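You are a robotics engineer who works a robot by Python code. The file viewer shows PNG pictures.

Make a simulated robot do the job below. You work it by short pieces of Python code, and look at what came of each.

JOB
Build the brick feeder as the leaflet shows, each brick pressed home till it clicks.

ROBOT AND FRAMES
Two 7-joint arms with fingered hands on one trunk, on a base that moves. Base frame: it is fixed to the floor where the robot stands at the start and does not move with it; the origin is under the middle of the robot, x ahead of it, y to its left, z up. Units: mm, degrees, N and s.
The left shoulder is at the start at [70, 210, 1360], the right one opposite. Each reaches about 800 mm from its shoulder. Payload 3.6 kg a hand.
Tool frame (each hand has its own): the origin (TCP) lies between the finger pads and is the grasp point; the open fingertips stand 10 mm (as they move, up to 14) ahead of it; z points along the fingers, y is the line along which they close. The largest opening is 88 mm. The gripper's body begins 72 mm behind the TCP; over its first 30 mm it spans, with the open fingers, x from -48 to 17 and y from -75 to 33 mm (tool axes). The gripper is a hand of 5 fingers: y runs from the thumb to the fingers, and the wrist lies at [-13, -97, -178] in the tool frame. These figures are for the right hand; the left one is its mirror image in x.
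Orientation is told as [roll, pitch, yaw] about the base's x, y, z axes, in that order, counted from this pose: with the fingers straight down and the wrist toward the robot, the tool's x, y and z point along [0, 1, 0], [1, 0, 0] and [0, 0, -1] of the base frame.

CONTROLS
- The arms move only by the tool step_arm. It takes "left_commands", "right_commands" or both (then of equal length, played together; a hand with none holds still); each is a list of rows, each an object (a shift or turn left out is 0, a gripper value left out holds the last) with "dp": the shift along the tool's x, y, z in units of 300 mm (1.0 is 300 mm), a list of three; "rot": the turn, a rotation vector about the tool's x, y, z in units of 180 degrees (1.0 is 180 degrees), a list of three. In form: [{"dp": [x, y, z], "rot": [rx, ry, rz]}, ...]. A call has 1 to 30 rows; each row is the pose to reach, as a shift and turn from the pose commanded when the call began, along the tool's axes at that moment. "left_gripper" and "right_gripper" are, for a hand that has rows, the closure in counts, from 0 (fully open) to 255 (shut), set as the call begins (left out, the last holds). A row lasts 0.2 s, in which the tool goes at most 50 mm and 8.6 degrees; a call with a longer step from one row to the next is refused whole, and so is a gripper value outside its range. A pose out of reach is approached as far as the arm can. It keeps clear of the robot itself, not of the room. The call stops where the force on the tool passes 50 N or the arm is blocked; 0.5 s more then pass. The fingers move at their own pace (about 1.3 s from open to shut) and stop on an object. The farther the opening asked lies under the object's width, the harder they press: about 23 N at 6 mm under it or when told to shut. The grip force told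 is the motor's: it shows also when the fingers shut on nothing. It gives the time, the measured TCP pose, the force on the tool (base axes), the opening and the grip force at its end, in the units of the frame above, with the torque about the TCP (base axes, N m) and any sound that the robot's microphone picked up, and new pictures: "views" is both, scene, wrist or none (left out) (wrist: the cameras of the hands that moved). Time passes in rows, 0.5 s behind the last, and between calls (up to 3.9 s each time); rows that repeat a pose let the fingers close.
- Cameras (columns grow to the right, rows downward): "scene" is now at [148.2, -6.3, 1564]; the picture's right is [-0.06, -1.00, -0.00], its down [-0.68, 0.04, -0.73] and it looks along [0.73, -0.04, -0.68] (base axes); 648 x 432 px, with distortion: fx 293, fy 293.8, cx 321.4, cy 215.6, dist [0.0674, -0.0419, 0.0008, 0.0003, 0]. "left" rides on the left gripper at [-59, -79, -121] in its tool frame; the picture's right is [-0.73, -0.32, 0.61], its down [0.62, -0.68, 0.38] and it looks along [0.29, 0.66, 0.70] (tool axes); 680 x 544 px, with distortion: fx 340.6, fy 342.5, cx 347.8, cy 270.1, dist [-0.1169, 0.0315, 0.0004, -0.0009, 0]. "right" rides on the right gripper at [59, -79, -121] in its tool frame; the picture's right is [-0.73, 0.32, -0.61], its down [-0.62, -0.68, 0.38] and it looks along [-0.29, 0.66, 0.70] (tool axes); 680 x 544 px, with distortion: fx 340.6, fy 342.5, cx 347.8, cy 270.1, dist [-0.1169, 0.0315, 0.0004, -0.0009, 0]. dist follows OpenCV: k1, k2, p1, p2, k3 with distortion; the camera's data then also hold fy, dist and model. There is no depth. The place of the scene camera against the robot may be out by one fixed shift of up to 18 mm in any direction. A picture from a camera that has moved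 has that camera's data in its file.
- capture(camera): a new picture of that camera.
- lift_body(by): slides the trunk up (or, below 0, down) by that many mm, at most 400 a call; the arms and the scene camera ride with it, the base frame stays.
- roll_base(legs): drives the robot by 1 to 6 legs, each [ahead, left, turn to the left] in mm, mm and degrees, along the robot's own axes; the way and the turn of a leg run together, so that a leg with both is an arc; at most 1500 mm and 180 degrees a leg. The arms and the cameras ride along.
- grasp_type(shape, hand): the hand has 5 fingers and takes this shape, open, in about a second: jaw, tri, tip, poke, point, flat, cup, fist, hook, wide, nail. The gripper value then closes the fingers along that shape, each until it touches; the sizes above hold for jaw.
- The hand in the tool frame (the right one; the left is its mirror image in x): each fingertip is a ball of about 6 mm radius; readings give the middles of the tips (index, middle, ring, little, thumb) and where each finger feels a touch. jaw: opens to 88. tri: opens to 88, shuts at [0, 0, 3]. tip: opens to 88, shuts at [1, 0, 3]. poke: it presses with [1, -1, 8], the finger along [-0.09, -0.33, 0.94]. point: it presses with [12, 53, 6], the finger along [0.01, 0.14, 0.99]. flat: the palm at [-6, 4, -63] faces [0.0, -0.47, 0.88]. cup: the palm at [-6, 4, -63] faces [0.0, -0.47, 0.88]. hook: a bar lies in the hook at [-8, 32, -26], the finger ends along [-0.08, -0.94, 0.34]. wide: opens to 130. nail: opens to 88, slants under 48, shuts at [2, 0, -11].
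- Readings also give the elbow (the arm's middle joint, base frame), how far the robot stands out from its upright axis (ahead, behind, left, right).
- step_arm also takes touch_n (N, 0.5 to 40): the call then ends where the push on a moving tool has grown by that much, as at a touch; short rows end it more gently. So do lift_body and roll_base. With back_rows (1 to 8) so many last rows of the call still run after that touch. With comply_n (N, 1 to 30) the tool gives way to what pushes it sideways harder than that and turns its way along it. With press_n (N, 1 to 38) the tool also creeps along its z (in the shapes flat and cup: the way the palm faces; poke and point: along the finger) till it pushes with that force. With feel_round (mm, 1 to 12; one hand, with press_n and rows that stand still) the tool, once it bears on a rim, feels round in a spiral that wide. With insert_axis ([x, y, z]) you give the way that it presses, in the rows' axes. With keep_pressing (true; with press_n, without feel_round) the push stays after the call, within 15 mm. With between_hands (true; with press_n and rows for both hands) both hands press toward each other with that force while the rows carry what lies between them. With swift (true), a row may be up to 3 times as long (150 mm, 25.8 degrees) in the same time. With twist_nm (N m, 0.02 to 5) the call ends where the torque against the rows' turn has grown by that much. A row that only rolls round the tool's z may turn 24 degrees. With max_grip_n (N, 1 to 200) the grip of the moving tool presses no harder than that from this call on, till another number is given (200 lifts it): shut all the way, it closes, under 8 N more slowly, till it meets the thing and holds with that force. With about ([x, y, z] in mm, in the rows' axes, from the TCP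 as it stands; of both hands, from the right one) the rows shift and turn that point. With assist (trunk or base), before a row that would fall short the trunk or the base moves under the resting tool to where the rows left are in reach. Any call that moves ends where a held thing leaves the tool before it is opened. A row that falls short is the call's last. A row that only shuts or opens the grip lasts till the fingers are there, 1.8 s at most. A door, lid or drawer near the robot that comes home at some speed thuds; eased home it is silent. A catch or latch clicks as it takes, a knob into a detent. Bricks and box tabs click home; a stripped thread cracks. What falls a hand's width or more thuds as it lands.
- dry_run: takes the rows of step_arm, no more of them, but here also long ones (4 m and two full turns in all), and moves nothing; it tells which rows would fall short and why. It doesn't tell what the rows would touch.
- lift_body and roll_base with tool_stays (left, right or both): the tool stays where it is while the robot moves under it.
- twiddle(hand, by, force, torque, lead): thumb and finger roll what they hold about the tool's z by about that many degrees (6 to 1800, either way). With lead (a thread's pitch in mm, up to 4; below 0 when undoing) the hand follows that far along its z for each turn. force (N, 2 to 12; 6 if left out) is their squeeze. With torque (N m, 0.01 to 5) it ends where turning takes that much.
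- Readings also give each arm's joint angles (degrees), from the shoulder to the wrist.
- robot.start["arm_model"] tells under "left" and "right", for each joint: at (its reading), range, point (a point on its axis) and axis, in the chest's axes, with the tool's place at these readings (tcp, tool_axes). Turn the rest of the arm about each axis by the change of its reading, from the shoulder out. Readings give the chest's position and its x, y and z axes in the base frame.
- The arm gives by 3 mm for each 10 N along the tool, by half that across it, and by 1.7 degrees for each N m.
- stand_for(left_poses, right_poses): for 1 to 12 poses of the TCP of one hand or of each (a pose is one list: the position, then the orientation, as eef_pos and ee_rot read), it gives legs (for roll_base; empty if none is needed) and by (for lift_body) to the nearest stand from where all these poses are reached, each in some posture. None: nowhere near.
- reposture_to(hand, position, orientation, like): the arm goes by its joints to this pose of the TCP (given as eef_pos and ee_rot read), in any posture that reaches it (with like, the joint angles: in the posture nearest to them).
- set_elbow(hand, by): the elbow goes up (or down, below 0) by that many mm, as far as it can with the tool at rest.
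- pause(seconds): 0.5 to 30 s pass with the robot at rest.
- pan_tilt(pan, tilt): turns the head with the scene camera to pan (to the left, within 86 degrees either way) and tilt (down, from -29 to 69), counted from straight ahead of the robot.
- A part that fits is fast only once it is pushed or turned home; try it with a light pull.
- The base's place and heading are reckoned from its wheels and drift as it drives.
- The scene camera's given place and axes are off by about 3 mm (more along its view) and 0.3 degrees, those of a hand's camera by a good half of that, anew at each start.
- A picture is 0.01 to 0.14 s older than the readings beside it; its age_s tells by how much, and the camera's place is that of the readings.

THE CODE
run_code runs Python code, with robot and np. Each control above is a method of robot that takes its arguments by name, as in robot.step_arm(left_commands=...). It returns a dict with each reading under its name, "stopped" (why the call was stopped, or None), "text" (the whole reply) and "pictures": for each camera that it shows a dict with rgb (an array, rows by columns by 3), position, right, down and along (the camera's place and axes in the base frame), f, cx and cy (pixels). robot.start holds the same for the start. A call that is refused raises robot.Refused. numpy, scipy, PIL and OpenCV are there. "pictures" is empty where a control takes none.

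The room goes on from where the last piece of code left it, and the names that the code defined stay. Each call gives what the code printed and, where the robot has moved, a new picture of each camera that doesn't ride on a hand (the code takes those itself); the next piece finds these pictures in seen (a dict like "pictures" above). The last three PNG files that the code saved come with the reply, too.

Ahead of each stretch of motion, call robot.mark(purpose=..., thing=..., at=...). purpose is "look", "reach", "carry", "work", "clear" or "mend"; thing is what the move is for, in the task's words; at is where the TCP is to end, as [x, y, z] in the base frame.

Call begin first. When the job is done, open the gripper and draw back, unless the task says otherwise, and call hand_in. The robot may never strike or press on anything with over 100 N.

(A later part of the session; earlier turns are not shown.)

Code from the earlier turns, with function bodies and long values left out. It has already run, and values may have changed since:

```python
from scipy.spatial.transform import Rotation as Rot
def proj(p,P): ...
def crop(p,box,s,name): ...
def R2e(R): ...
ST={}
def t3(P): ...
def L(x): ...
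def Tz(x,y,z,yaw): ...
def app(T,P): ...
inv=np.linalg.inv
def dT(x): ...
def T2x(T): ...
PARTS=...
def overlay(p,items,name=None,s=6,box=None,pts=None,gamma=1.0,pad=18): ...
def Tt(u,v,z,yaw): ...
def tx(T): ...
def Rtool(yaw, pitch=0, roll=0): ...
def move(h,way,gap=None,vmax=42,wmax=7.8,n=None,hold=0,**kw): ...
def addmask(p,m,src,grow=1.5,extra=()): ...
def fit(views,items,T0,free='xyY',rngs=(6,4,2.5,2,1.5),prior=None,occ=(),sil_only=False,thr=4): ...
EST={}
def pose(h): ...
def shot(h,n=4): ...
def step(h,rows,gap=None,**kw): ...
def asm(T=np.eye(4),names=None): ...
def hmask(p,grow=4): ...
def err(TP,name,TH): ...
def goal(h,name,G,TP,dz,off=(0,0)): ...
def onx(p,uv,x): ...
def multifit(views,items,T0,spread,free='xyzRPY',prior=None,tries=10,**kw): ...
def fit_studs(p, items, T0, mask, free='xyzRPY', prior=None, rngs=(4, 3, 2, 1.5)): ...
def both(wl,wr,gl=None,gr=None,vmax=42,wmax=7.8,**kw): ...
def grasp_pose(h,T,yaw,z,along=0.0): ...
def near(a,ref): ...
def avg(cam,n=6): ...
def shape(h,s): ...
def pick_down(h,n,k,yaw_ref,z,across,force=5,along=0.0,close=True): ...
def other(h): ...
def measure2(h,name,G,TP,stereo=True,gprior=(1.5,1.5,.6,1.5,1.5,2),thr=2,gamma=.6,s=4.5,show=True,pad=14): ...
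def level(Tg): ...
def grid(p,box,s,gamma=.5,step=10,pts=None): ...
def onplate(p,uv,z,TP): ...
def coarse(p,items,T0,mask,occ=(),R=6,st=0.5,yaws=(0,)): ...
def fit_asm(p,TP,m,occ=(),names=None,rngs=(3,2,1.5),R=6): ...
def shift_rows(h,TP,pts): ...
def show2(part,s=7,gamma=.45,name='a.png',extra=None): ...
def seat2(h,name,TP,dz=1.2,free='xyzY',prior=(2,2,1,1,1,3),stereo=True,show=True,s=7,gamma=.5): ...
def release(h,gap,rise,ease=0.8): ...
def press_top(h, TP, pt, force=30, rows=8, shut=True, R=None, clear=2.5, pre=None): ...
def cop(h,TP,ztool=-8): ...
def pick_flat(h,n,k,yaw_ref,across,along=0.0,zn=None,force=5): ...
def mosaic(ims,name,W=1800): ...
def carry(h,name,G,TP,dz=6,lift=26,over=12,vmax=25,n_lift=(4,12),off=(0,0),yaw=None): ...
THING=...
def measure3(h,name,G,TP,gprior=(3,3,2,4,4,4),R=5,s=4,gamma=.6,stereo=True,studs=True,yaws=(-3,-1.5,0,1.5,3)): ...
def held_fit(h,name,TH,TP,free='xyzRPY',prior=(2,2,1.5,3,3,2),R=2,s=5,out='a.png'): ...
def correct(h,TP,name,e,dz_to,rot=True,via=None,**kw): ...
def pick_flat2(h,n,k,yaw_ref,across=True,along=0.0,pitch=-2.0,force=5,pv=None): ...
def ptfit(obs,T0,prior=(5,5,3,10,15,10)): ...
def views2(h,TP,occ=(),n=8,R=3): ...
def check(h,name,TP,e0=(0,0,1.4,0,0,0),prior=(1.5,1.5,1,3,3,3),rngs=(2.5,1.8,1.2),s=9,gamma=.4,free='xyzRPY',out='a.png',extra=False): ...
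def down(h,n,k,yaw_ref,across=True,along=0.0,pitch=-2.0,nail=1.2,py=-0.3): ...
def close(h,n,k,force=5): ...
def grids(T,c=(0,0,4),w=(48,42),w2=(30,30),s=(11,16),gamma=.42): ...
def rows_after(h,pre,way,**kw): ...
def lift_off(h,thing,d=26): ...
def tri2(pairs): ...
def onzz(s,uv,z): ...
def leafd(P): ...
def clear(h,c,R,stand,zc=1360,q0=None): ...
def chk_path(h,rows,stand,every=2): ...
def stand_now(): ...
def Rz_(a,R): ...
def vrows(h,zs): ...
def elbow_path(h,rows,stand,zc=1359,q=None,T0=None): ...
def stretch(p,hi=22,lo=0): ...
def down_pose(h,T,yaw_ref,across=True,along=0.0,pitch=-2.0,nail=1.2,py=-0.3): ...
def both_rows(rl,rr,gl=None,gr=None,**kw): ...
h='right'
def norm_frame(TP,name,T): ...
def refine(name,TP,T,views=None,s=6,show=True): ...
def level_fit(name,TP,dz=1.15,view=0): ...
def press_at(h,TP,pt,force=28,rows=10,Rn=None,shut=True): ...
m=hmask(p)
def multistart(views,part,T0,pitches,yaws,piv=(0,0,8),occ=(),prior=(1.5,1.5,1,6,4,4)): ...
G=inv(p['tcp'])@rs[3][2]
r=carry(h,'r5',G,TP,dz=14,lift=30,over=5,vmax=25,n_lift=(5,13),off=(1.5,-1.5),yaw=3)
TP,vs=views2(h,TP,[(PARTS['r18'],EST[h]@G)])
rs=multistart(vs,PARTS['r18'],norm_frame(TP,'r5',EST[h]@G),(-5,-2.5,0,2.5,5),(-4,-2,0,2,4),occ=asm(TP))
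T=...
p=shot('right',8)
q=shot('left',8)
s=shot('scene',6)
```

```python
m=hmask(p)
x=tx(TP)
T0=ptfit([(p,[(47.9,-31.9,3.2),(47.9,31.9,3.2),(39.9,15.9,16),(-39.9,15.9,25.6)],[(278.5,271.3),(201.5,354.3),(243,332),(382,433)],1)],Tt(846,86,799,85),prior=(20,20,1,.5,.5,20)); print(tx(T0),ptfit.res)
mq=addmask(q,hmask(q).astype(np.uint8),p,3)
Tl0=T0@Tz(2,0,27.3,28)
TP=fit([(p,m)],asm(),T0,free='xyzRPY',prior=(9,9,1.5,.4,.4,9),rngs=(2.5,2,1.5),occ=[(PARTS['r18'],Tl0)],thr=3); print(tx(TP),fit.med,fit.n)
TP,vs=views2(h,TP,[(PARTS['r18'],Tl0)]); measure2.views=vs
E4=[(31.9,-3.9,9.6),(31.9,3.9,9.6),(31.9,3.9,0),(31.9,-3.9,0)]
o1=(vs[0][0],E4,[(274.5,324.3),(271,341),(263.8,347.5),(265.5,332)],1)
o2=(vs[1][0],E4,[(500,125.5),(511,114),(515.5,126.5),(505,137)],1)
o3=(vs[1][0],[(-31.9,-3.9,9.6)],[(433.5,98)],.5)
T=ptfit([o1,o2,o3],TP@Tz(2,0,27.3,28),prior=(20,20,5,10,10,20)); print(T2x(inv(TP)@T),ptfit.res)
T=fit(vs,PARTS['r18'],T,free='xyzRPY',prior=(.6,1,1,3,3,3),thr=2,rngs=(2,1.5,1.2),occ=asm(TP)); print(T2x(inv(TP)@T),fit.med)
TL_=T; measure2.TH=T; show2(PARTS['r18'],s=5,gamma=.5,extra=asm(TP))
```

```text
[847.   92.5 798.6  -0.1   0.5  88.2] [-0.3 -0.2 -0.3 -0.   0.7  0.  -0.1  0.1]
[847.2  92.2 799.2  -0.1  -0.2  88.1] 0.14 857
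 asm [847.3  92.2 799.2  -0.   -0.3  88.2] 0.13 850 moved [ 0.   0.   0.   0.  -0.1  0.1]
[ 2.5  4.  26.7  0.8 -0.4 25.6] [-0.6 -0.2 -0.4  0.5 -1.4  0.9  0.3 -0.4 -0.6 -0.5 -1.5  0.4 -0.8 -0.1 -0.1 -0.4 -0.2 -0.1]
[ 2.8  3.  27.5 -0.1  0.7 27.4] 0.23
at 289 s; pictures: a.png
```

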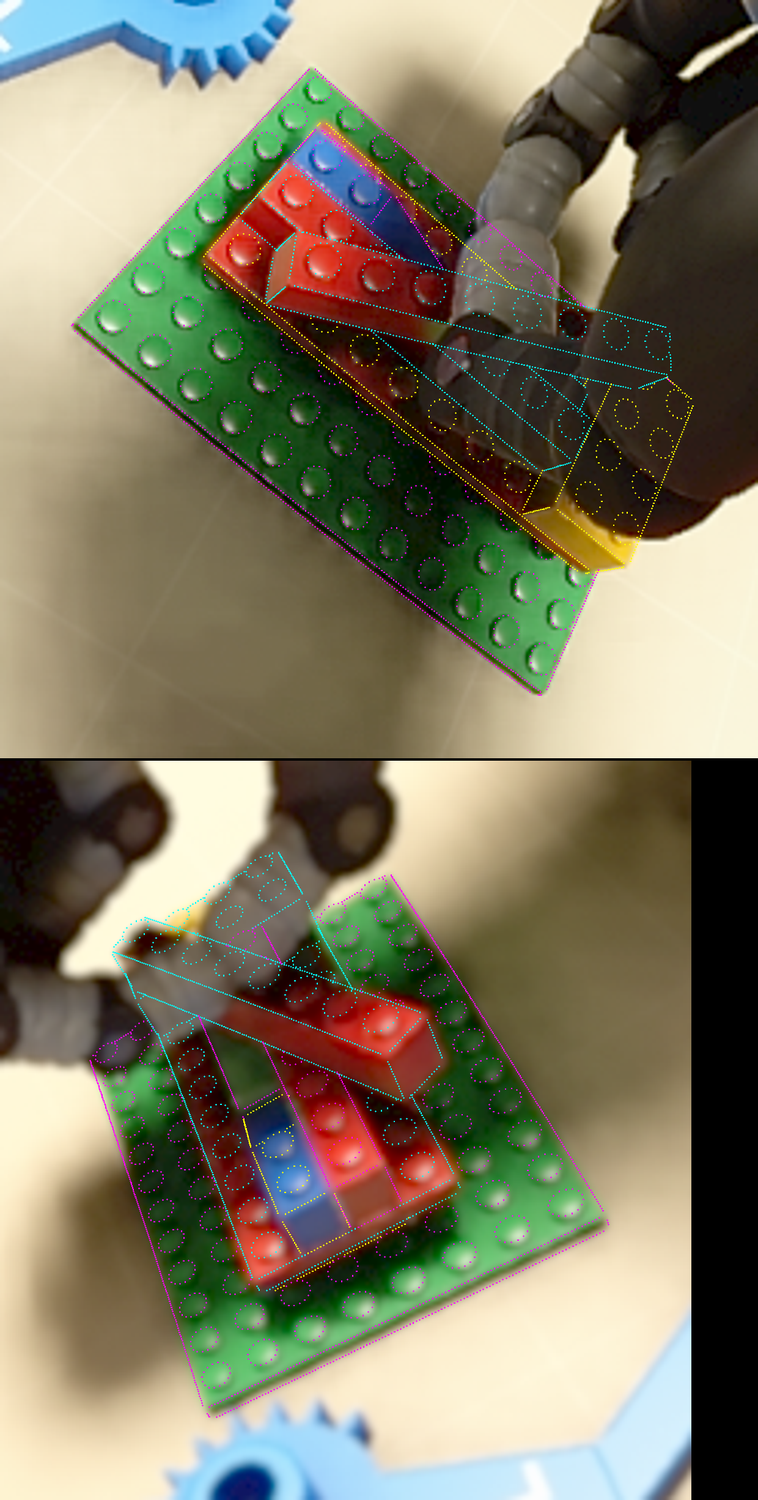

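```python
TL_=TP@Tz(2.7,3.4,27.3,26.6)
R=Rtool(near(tx(TL_)[5]+90,20),-3.0); c=app(TL_,[0,0,0])-R@np.array([2.6,-0.8,-2.0])
robot.mark(purpose="mend",thing=THING['r5'],at=L(c))
move(h,[(c+[0,0,13],R)],gap=18,n=4); print(ST.get(h+'_touch'))
TP,vs=views2(h,TP,[(PARTS['r18'],TL_)]); measure2.views=vs
T=TP@Tz(2.7,3.4,27.3,26.6)
T=fit(vs,PARTS['r18'],T,free='xyY',thr=2,rngs=(2.5,1.5,1.2),occ=asm(TP)); T=fit_studs(vs[0][0],[(PARTS['r18'],np.eye(4))],T,vs[0][1],free='x',rngs=(2,1.5)); print(T2x(inv(TP)@T),fit.med,fit_studs.info)
TL_=T; measure2.TH=T; show2(PARTS['r18'],s=5,gamma=.5)
```

```text
right t 290.8 uvz [847.8  90.5 837.7] rpy [-0.  -3.1 25. ] F [-0.8, 1.3, 0.3] gap 18.3 grip 0.0 stop None []
None
 asm [847.1  91.9 798.9   0.2  -0.1  88. ] 0.14 739 moved [-0.1  0.2 -0.4  0.3  0.2 -0.2]
[ 3.   3.1 27.3  0.   0.  27.5] 0.22 (20, 0.36, np.float64(-0.01))
at 291 s; pictures: scene, a.png
```

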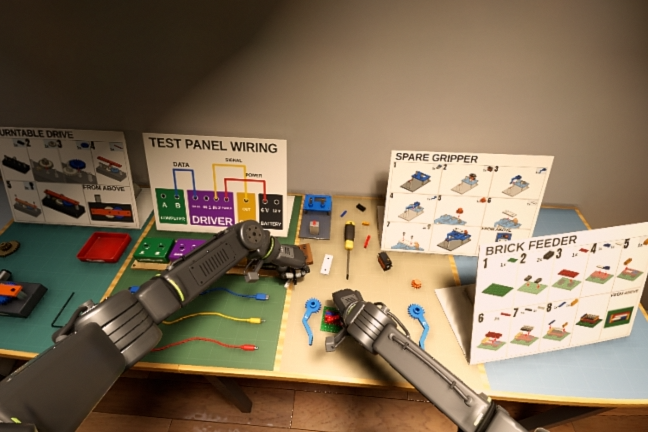

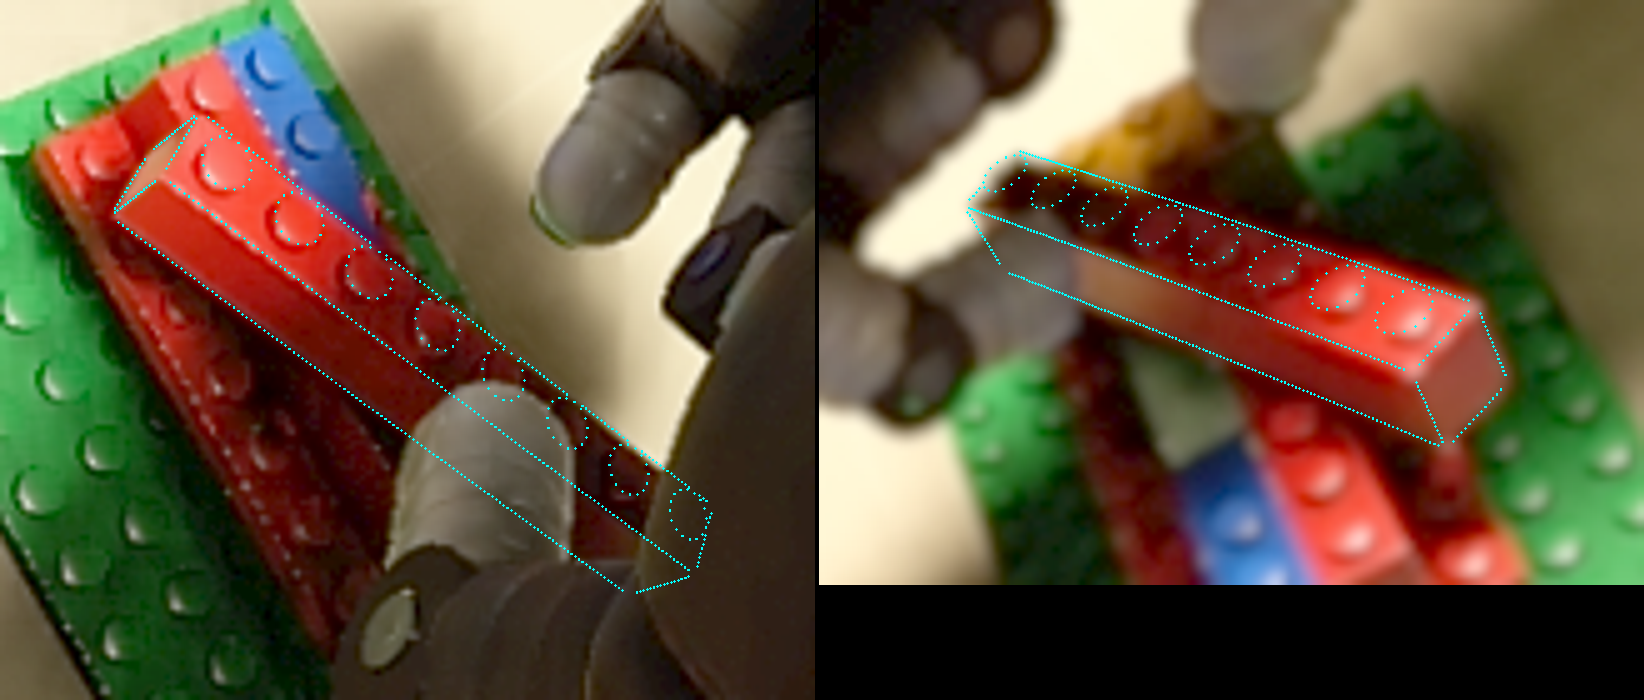

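```python
R=Rtool(near(tx(TL_)[5]+90,20),-3.0); c=app(TL_,[0,0,0])-R@np.array([2.8,-0.7,-2.3])
move(h,[(c,R)],vmax=7); print(ST.get(h+'_touch'))
p=shot(h,6); m=hmask(p); Tr=inv(TP)@TL_; TP=fit_asm(p,TP,m,[(PARTS['r18'],TL_)],R=2)
T=fit([(p,m)],PARTS['r18'],TP@Tr,free='xyY',thr=2,rngs=(2,1.5,1.2),occ=asm(TP)); g=T2x(inv(p['tcp'])@T); print(T2x(inv(TP)@T),fit.med,'in tool',g)
im1=overlay(p,[(PARTS['r18'],T)],s=4,pad=30,gamma=.55)
if fit.med<.4 and not ST.get(h+'_touch') and abs(g[1]+.7)<1.5:
    step(h,[dict(dp=[0,(g[1]+.7)/300,(g[2]+2.3)/300],rot=[0,0,0])]*3,gap=0,max_grip_n=5); print(ST[h+'_fingertips'][0],ST[h+'_fingertips'][4],ST.get(h+'_touch'))
    TP,vs=views2(h,TP,[(PARTS['r18'],T)]); measure2.views=vs
    rs=multistart(vs,PARTS['r18'],TP@Tr,(0,),(-6,-3,0,3,6),occ=asm(TP),prior=(1,1.5,.7,4,2,4)); T=rs[0][2]; G=inv(EST[h])@T; print(T2x(inv(TP)@T),rs[0][:2],'in tool',T2x(G))
    measure2.TH=T; show2(PARTS['r18'],s=5,gamma=.5)
else: im1.save('a.png')
```

```text
right t 291.9 uvz [847.9  90.9 824.1] rpy [-0.  -3.  25.6] F [0.5, -0.1, -0.6] gap 18.3 grip 0.1 stop None []
None
[ 2.9  3.1 27.3  0.   0.  27.4] 0.24 in tool [   3.2   -0.9   -2.4 -176.8    0.3    0.2]
right t 293.7 uvz [847.8  90.8 824.1] rpy [-0.  -3.1 25.6] F [0.05, 0.16, 0.04] gap 3.1 grip 5.0 stop None []
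[3.6, 5.0, -9.5] [2.1, -11.0, -11.7] [[2.8, 1.7, -10.8], None, None, None, [1.9, -6.1, -11.9]]
 asm [847.1  91.2 799.2   0.3  -0.2  88.1] 0.14 677 moved [-0.3  0.4  0.2  0.   0.   0.1]
[ 2.8  4.  27.8  2.2 -2.3 31.5] (np.int64(214), 0.17) in tool [   3.3   -2.    -3.  -174.6    2.8   -3.9]
at 294 s; pictures: scene, a.png
```

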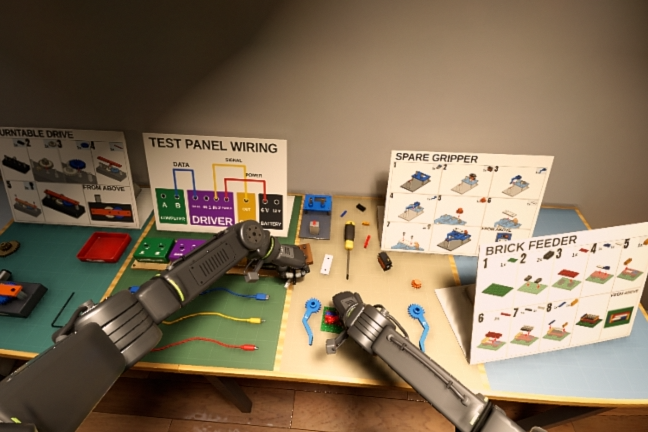

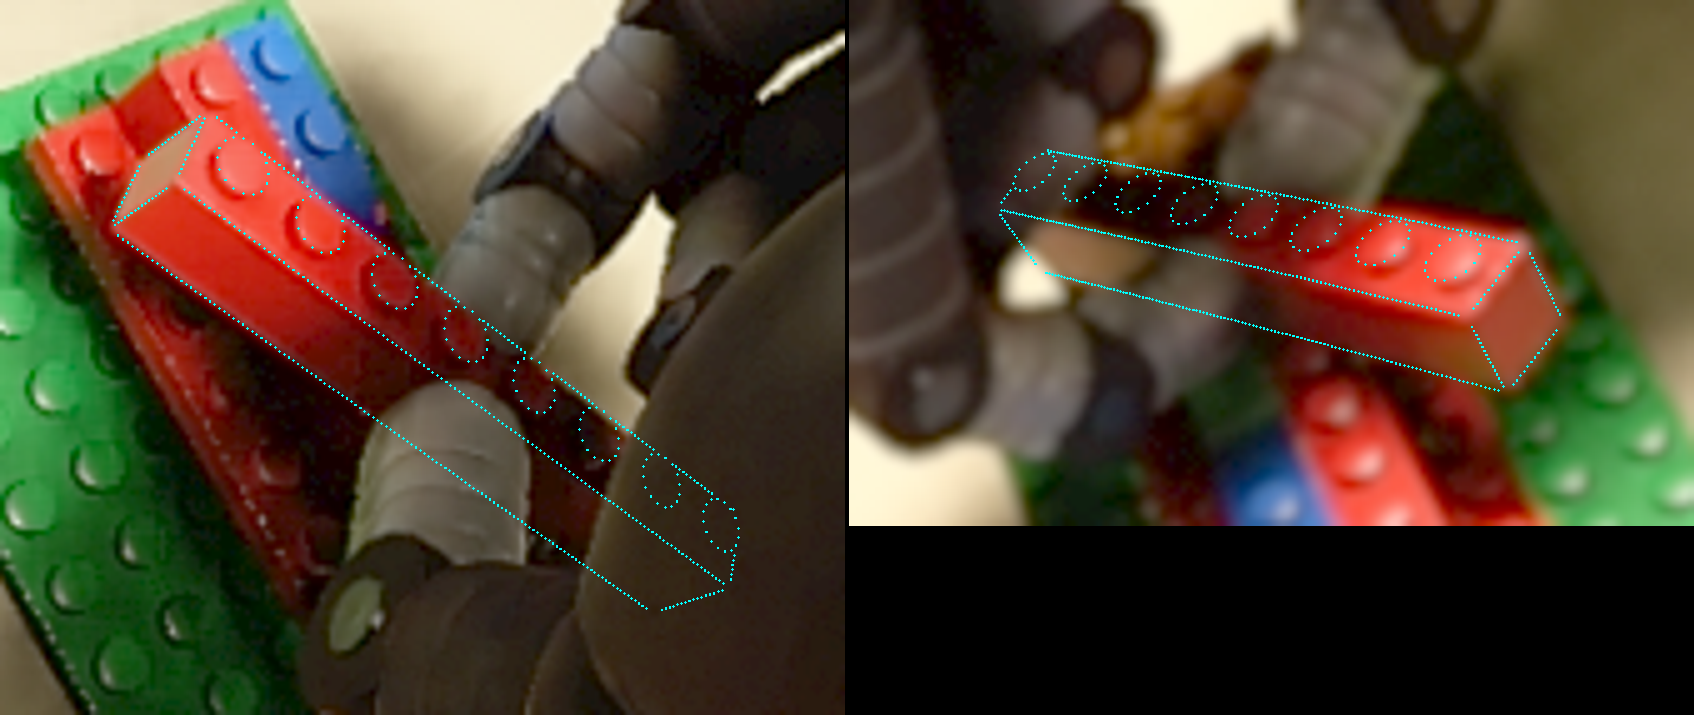

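```python
G=G@dT(np.array([0,0,0,0,1.0,0]))
Tg=goal(h,'r5',G,TP,13.0,off=(1.5,-1.5)); print(t3(Tg[:3,3]),R2e(Rot.from_euler('z',56.3,degrees=True).as_matrix()@Tg[:3,:3]))
robot.mark(purpose="carry",thing=THING['r5'],at=L(Tg[:3,3]+[0,0,-6]))
rows=rows_after(h,[2,5],[(Tg[:3,3]+[0,0,3],Tg[:3,:3]),(Tg[:3,3],Tg[:3,:3])],vmax=12,wmax=7)
r=step(h,rows); print(ST[h+'_fingertips'][0],ST[h+'_fingertips'][4],ST.get(h+'_touch'))
TP,vs=views2(h,TP,[(PARTS['r18'],EST[h]@G)]); measure2.views=vs
rs=multistart(vs,PARTS['r18'],norm_frame(TP,'r5',EST[h]@G),(-2,0,2),(-4,-2,0,2,4),occ=asm(TP),prior=(1,1.5,.7,4,2,4))
for n_,md,T in rs[:3]: print(n_,md,err(TP,'r5',T))
e=refine('r5',TP,rs[0][2]); print(T2x(inv(EST[h])@measure2.TH))
```

```text
[852.4 107.  825.4] [-1.3 -5.3 -5.9]
right t 295.9 uvz [852.4 107.  825. ] rpy [-1.3 -5.2 -5.8] F [0.4, 0.0, 0.9] gap 3.1 grip 5.0 stop None []
[3.6, 5.0, -9.5] [2.1, -11.0, -11.7] [[2.9, 2.2, -11.4], None, None, None, [3.8, -5.9, -10.5]]
 asm [846.7  91.7 799.   -0.1  -0.2  88. ] 0.2 994 moved [-0.4 -0.6 -0.2 -0.3 -0.  -0.1]
188 0.2 [1.96, -1.1, 12.9, -0.62, -0.43, -0.54]
186 0.22 [2.0, -1.12, 12.75, -0.53, -0.76, -0.49]
185 0.22 [1.91, -1.06, 13.07, -0.53, 0.12, -0.68]
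  studs x shift -0.18 (19, 0.23, np.float64(0.01))
  refined [2.01, -1.1, 12.94, -0.61, -0.75, -0.25] 0.19 [113, 101]
[   3.4   -2.    -3.3 -175.5    2.6   -3.5]
at 296 s; pictures: scene, a.png
```

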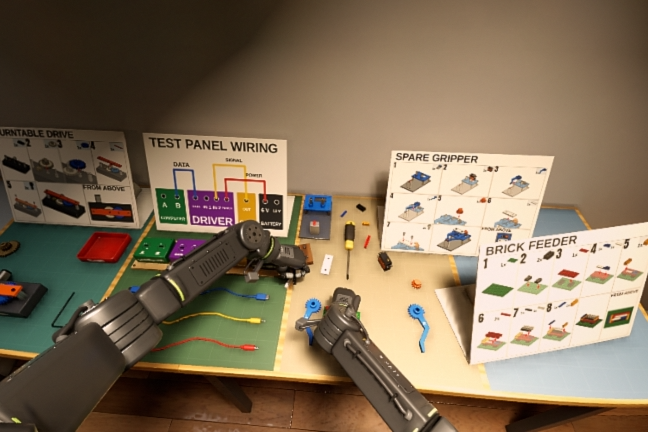

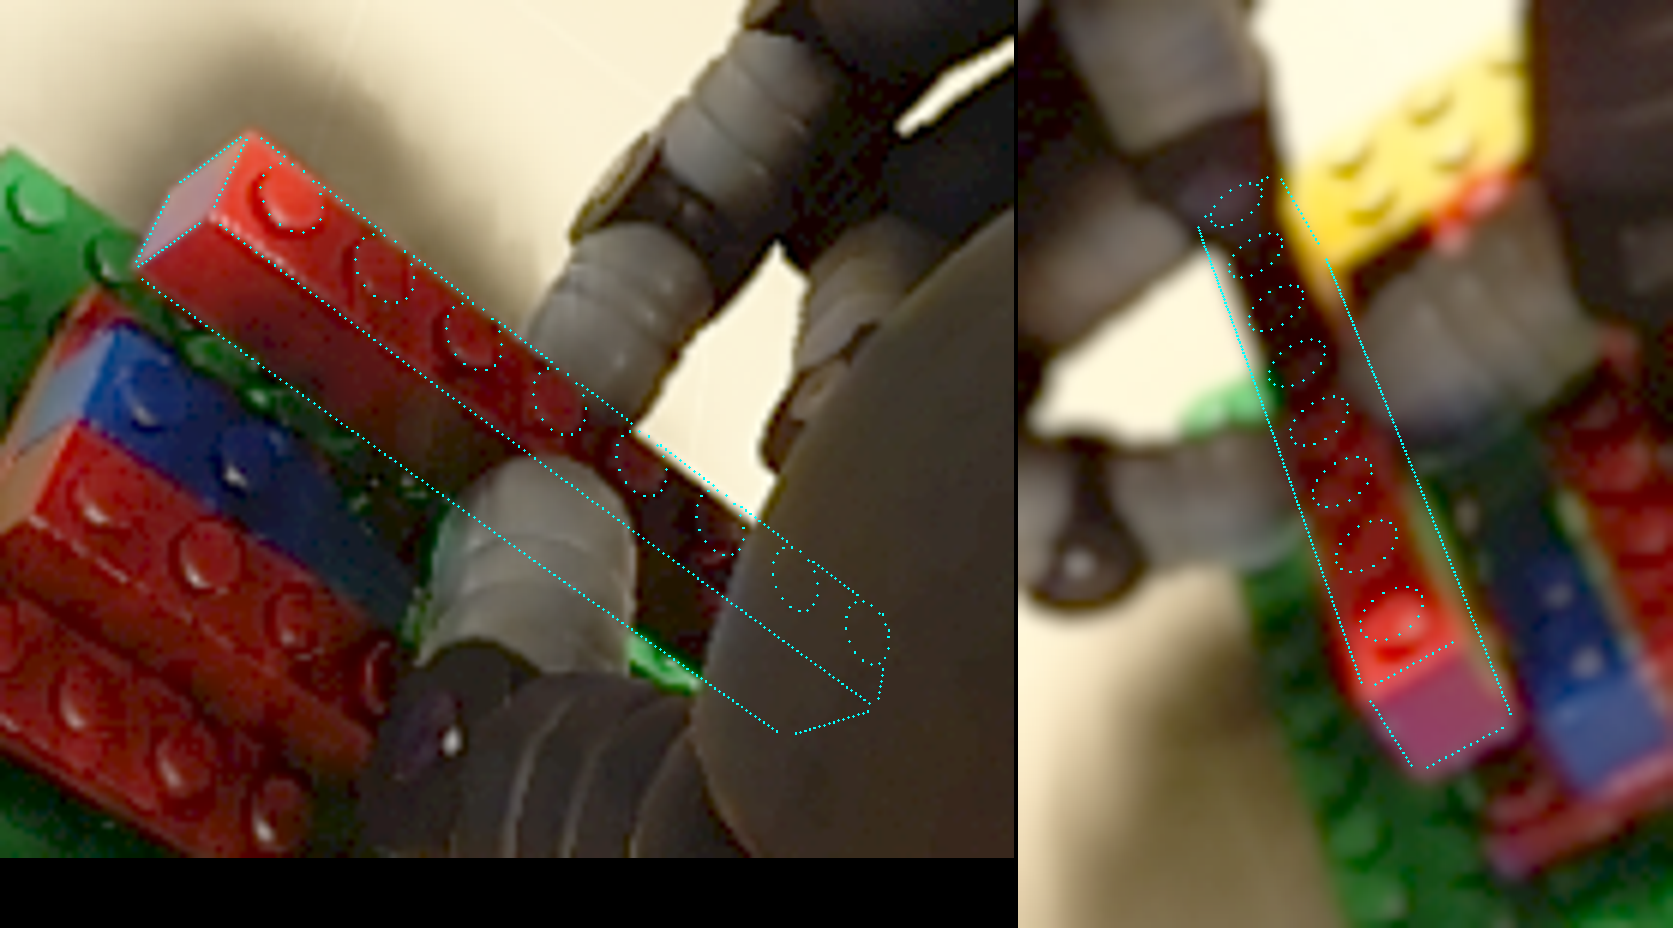

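```python
correct(h,TP,'r5',[2.0-.7,-1.1+.7,12.9,-.5,-.5,-.3],10.3,rot='all',via=[12,10.8,10.3],gap=0,max_grip_n=2)
print(ST[h+'_fingertips'][0],ST[h+'_fingertips'][4],ST.get(h+'_touch'))
TP,e=check(h,'r5',TP,e0=(.7,-.7,10.3,0,0,0),s=6,rngs=(3,2,1.2))
e=refine('r5',TP,measure2.TH); print(T2x(inv(EST[h])@measure2.TH))
```

```text
right t 297.2 uvz [851.2 106.4 822.5] rpy [-1.8 -4.8 -5.5] F [-0.4, 0.0, 0.8] gap 3.2 grip 1.9 stop None []
[3.2, 6.1, -10.8] [2.0, -10.5, -11.0] [[3.1, 0.9, -10.1], None, None, None, [1.5, -6.5, -11.2]]
 asm [846.6  91.2 799.   -0.1  -0.2  88.2] 0.18 978 moved [-0.1  0.5 -0.  -0.1  0.   0.2]
  r5 ERR [0.39, -1.3, 10.18, -2.33, 0.98, -0.57] 0.2 [103, 119] sd [0.1 0.1 0.2 0.5 0.4 0.1] in tool [   2.9   -1.8   -3.  -177.8    1.4   -3.2]
  studs x shift 0.02 (13, 0.21, np.float64(-0.0))
  refined [0.38, -1.3, 10.26, -2.57, 1.14, -0.59] 0.2 [104, 119]
[   2.9   -1.8   -3.  -178.     1.2   -3.2]
at 297 s; pictures: scene, a.png
```

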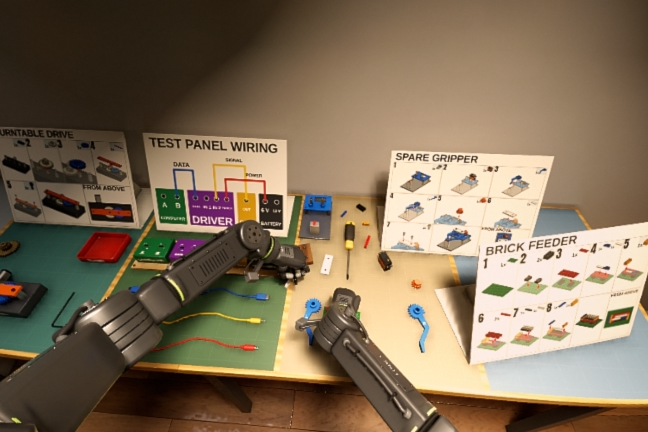

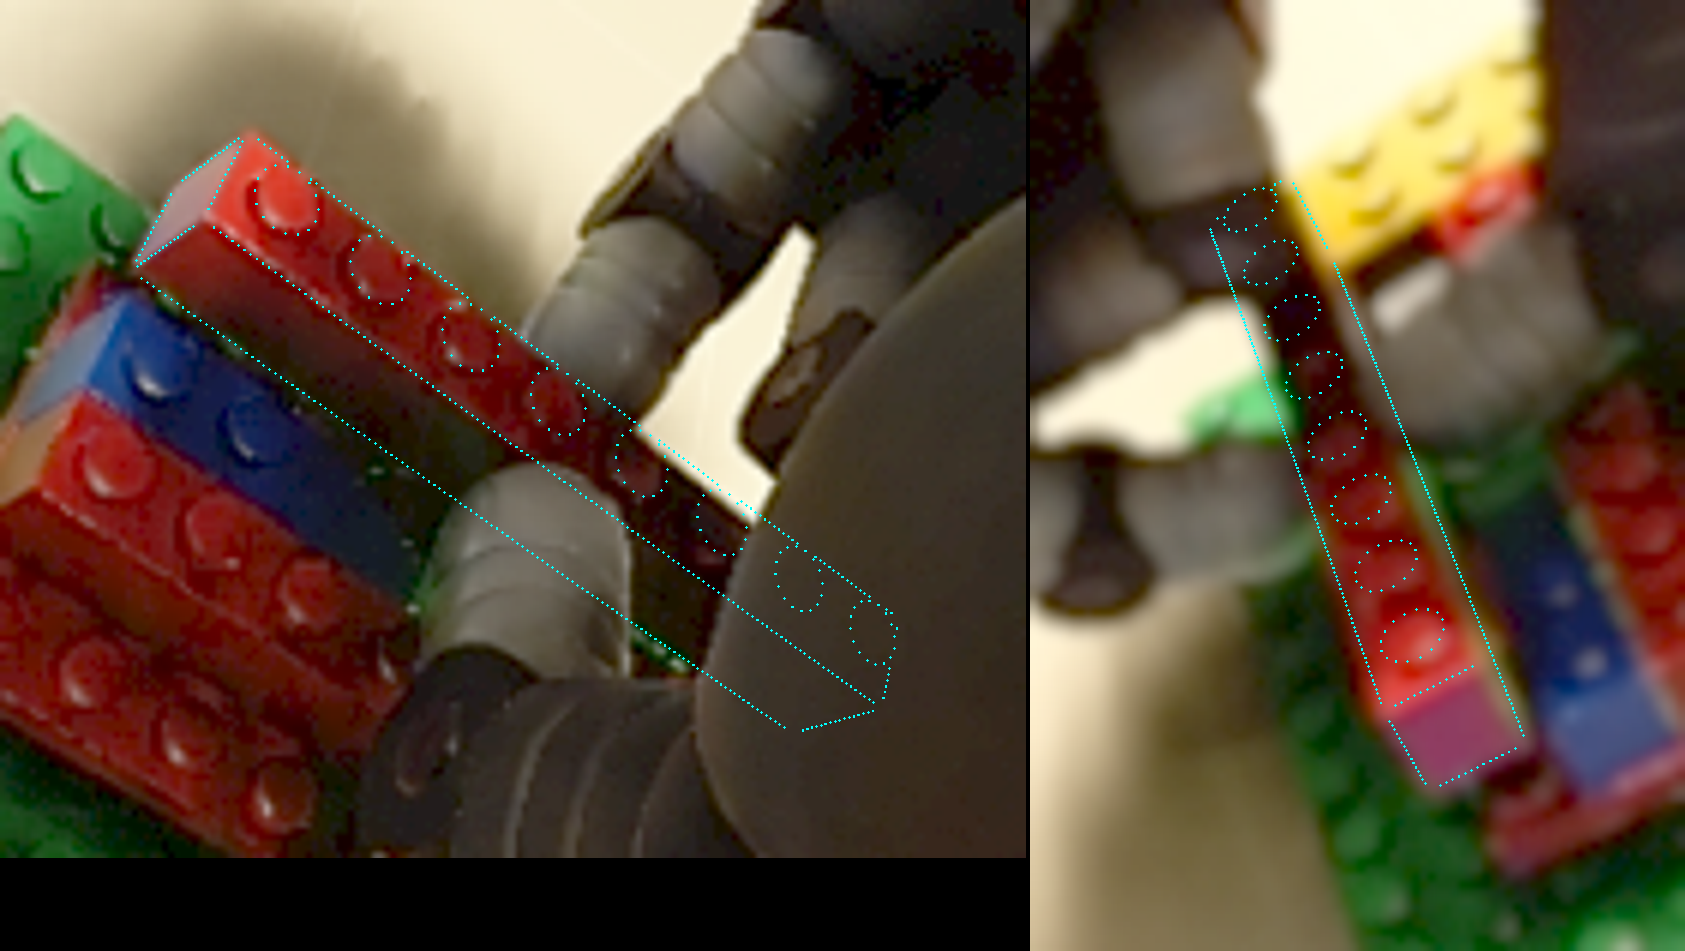

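```python
correct(h,TP,'r5',[.39-.5,-1.3+.55,10.2,-2.4,.8,-.55],7.9,rot='all',via=[10.1,9.0])
print(ST[h+'_fingertips'][0],ST[h+'_fingertips'][4],ST.get(h+'_touch'))
TP,e=check(h,'r5',TP,e0=(.5,-.5,7.9,0,0,0),s=6,rngs=(3,2,1.2))
e=refine('r5',TP,measure2.TH); print(T2x(inv(EST[h])@measure2.TH))
```

```text
right t 298.2 uvz [852.1 105.5 820.6] rpy [-1.3 -2.3 -4.9] F [-0.4, -0.3, 1.6] gap 3.5 grip 1.6 stop None []
[3.2, 6.1, -10.8] [2.0, -10.5, -11.0] [[2.6, 1.8, -9.9], None, None, None, [2.4, -10.7, -9.6]]
 asm [846.4  91.4 798.4  -0.1  -0.2  88.2] 0.17 948 moved [-0.2 -0.2 -0.7 -0.   0.  -0.1]
  r5 ERR [1.13, -0.46, 8.59, 0.08, -0.06, 0.74] 0.31 [96, 118] sd [0.1 0.1 0.2 0.7 0.4 0.1] in tool [   2.8   -1.5   -2.6 -177.8    1.7   -3.8]
  studs x shift -0.05 (15, 0.24, np.float64(0.01))
  refined [1.17, -0.26, 8.75, 1.12, 0.02, 0.78] 0.23 [92, 108]
[   2.8   -1.7   -2.7 -176.8    1.6   -3.9]
at 298 s; pictures: scene, a.png
```

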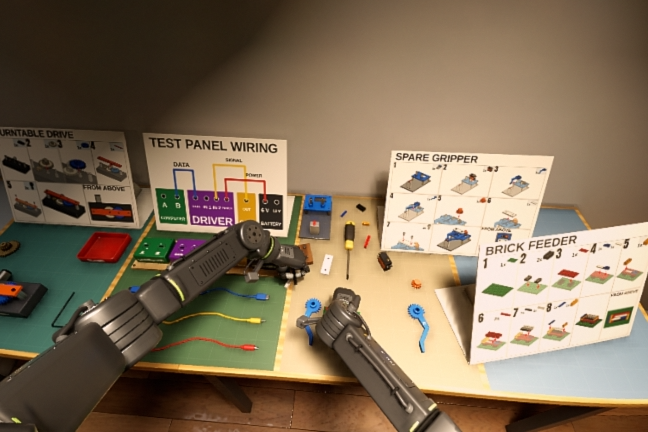

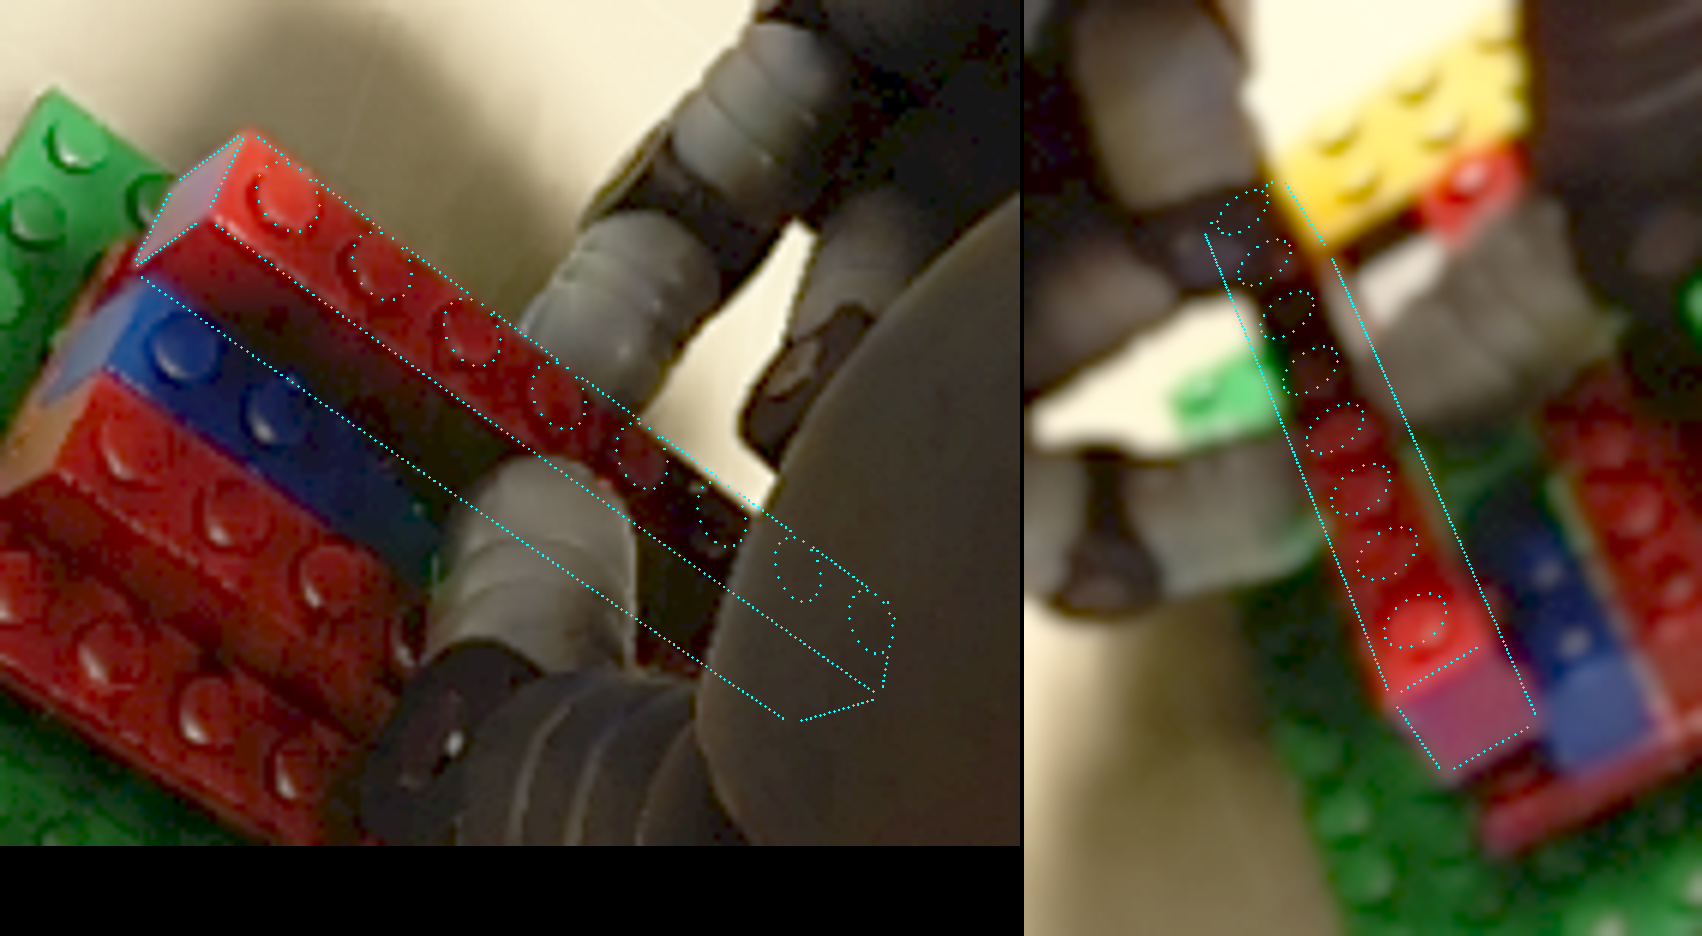

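```python
print(ST['right_fingertips'],ST.get('right_touch'),ST['right_wrist_force'],ST['right_finger_gap'],ST['right_grasp_force'])
TP,e=check('right','r5',TP,e0=(1.15,-.35,8.7,0,0,.75),s=6)
```

```text
[[3.2, 6.1, -10.8], [-7.0, -3.3, -44.3], [-20.9, -5.0, -49.8], [-31.3, -6.2, -55.0], [2.0, -10.5, -11.0]] [[2.6, 1.8, -9.9], None, None, None, [2.4, -10.7, -9.6]] [-0.4, -0.3, 1.6] 3.5 1.6
 asm [846.4  91.4 798.3  -0.1  -0.2  88.2] 0.17 948 moved [-0. -0. -0. -0.  0. -0.]
  r5 ERR [1.18, -0.25, 8.77, 1.08, -0.0, 0.78] 0.25 [92, 110] sd [0.1 0.1 0.2 0.6 0.4 0.1] in tool [   2.8   -1.7   -2.7 -176.8    1.7   -3.9]
at 298 s; pictures: a.png
```

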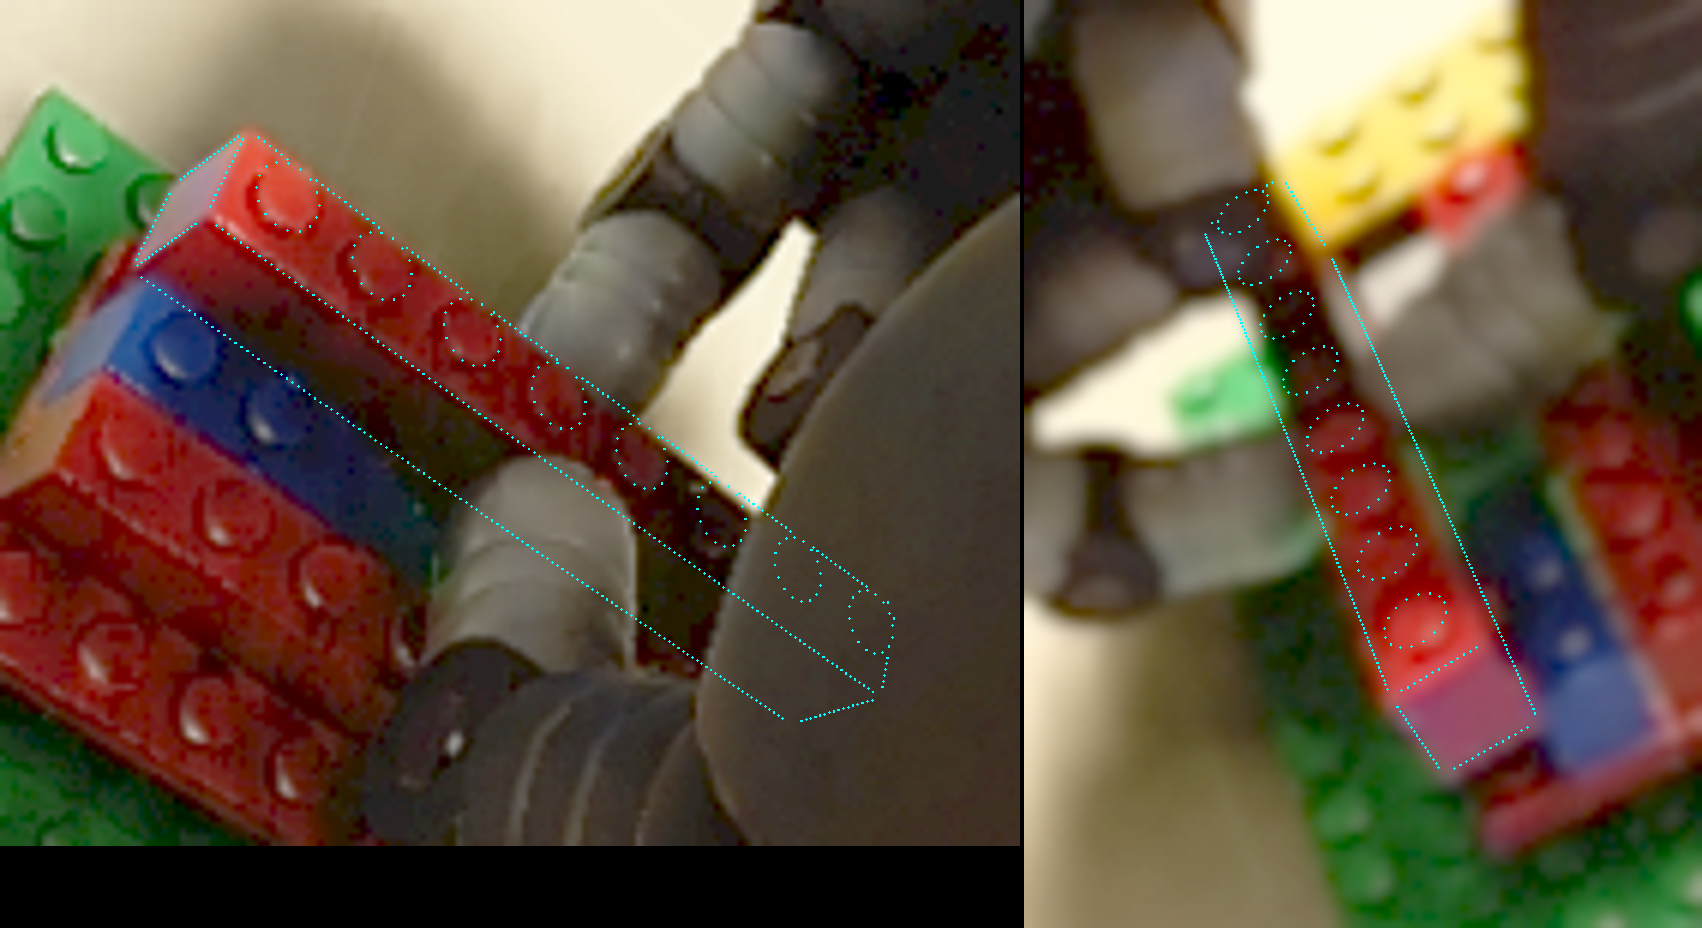

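```python
h='right'
robot.mark(purpose="carry",thing=THING['r5'],at=L(pose(h)[0]))
r=correct(h,TP,'r5',[1.05,-0.05,8.77,0,0,0.75],9.0,via=[9.1])
print(ST['right_fingertips'],ST.get('right_touch'),ST['right_wrist_force'])
TP,e=check('right','r5',TP,e0=(0.15,-.2,9,0,0,0),s=6)
```

```text
right t 299.2 uvz [850.9 104.9 821.3] rpy [-1.3 -2.1 -5.5] F [0.0, 0.1, 2.5] gap 3.4 grip 2.1 stop None []
[[3.2, 6.1, -10.8], [-7.1, -3.0, -43.2], [-20.9, -5.0, -49.8], [-31.3, -6.2, -55.0], [3.5, -10.7, -12.2]] [[3.2, 2.1, -9.6], None, None, None, [2.2, -11.1, -8.7]] [0.0, 0.1, 2.5]
 asm [846.4  91.  799.5  -0.1  -0.3  88.2] 0.18 924 moved [-0.   0.4  1.2  0.1 -0.1 -0. ]
  r5 ERR [0.53, -0.2, 9.07, 1.22, -0.06, -2.64] 0.21 [99, 101] sd [0.1 0.1 0.3 0.6 0.5 0.2] in tool [   3.3   -1.7   -3.5 -176.7    1.7   -1. ]
at 299 s; pictures: scene, a.png
```

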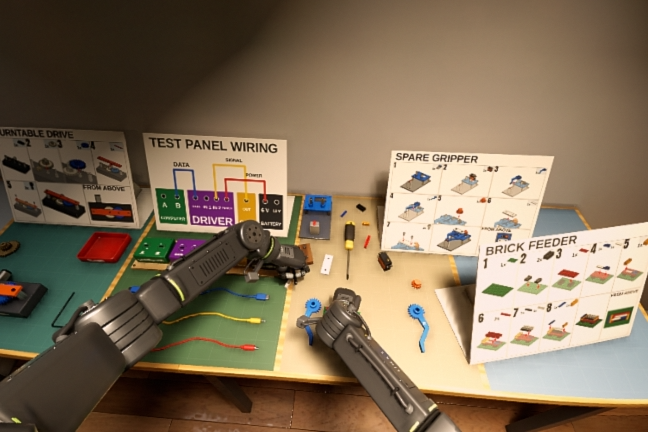

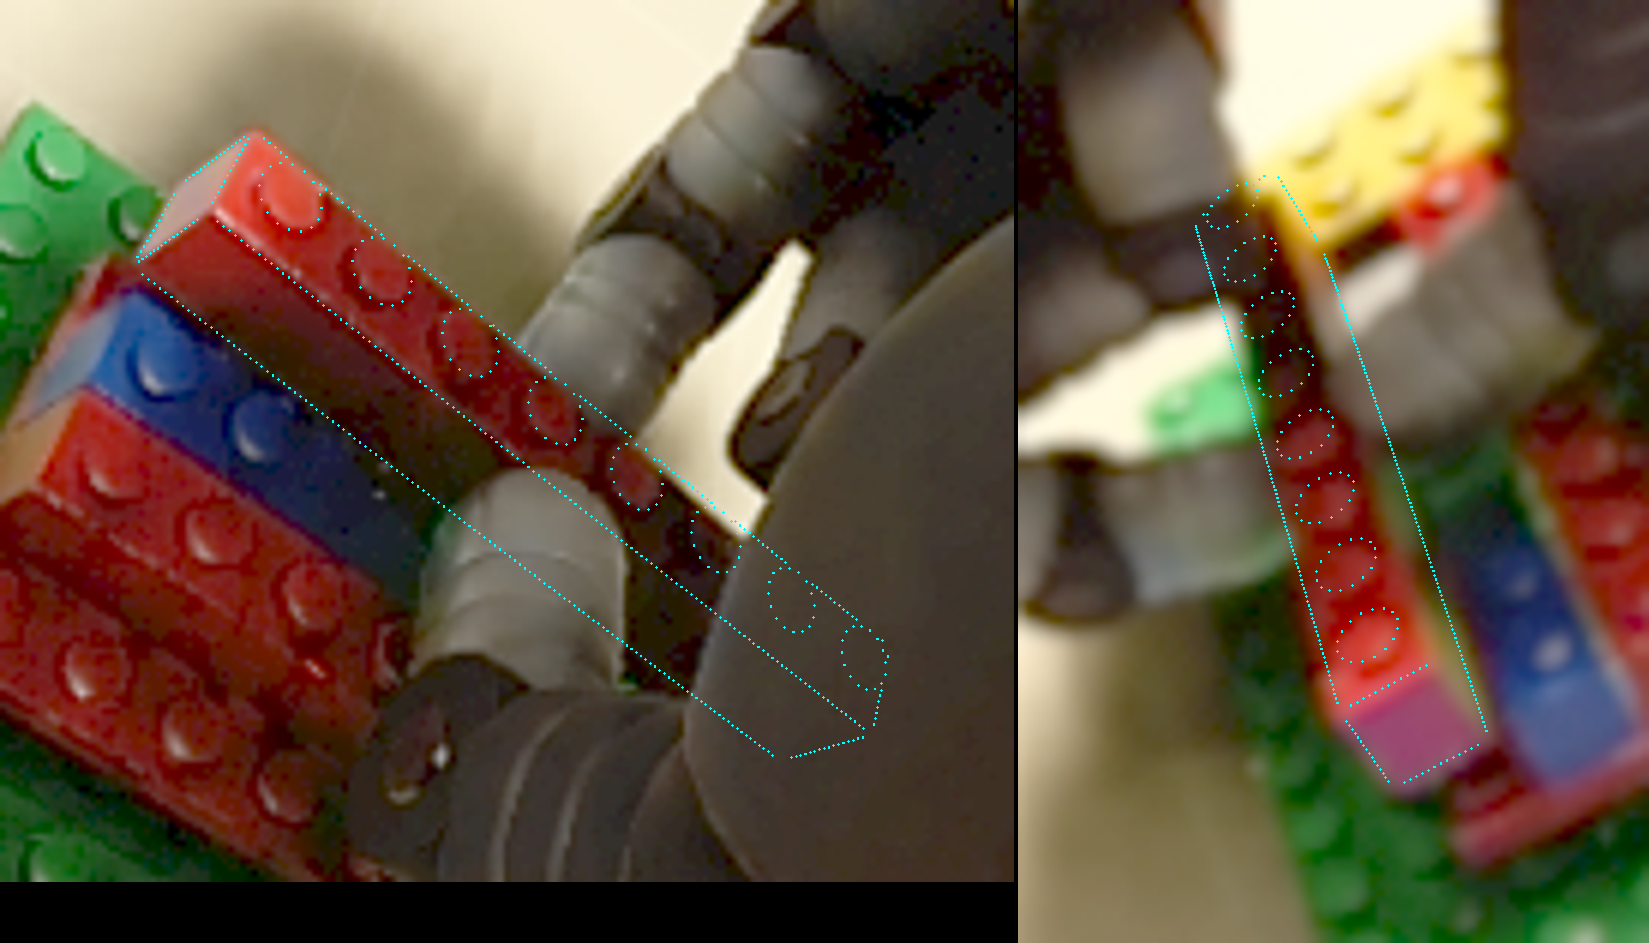

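```python
r=step(h,vrows(h,[1.2,1.8]))
print(ST['right_fingertips'],ST.get('right_touch'),ST['right_wrist_force'])
TP,e=check('right','r5',TP,e0=(0.3,-.2,10.3,1,0,-1.2),s=6,rngs=(4,2.5,1.8,1.2))
```

```text
right t 300.0 uvz [850.7 104.8 822.6] rpy [-1.3 -2.1 -5.5] F [0.1, 0.2, 0.1] gap 3.6 grip 2.3 stop None []
[[3.2, 6.1, -10.8], [-7.1, -3.0, -43.2], [-20.9, -5.0, -49.8], [-31.3, -6.2, -55.0], [3.5, -10.7, -12.2]] [[3.4, 2.6, -11.4], None, None, None, [3.1, -5.5, -10.8]] [0.1, 0.2, 0.1]
 asm [846.6  90.6 799.7  -0.1  -0.2  88.2] 0.18 960 moved [0.2 0.3 0.2 0.  0.  0. ]
  r5 ERR [0.18, -0.54, 9.73, 0.67, -1.05, -3.1] 0.27 [104, 105] sd [0.1 0.1 0.2 0.6 0.4 0.1] in tool [   3.4   -1.6   -3.  -177.2    2.6   -0.5]
at 300 s; pictures: scene, a.png
```

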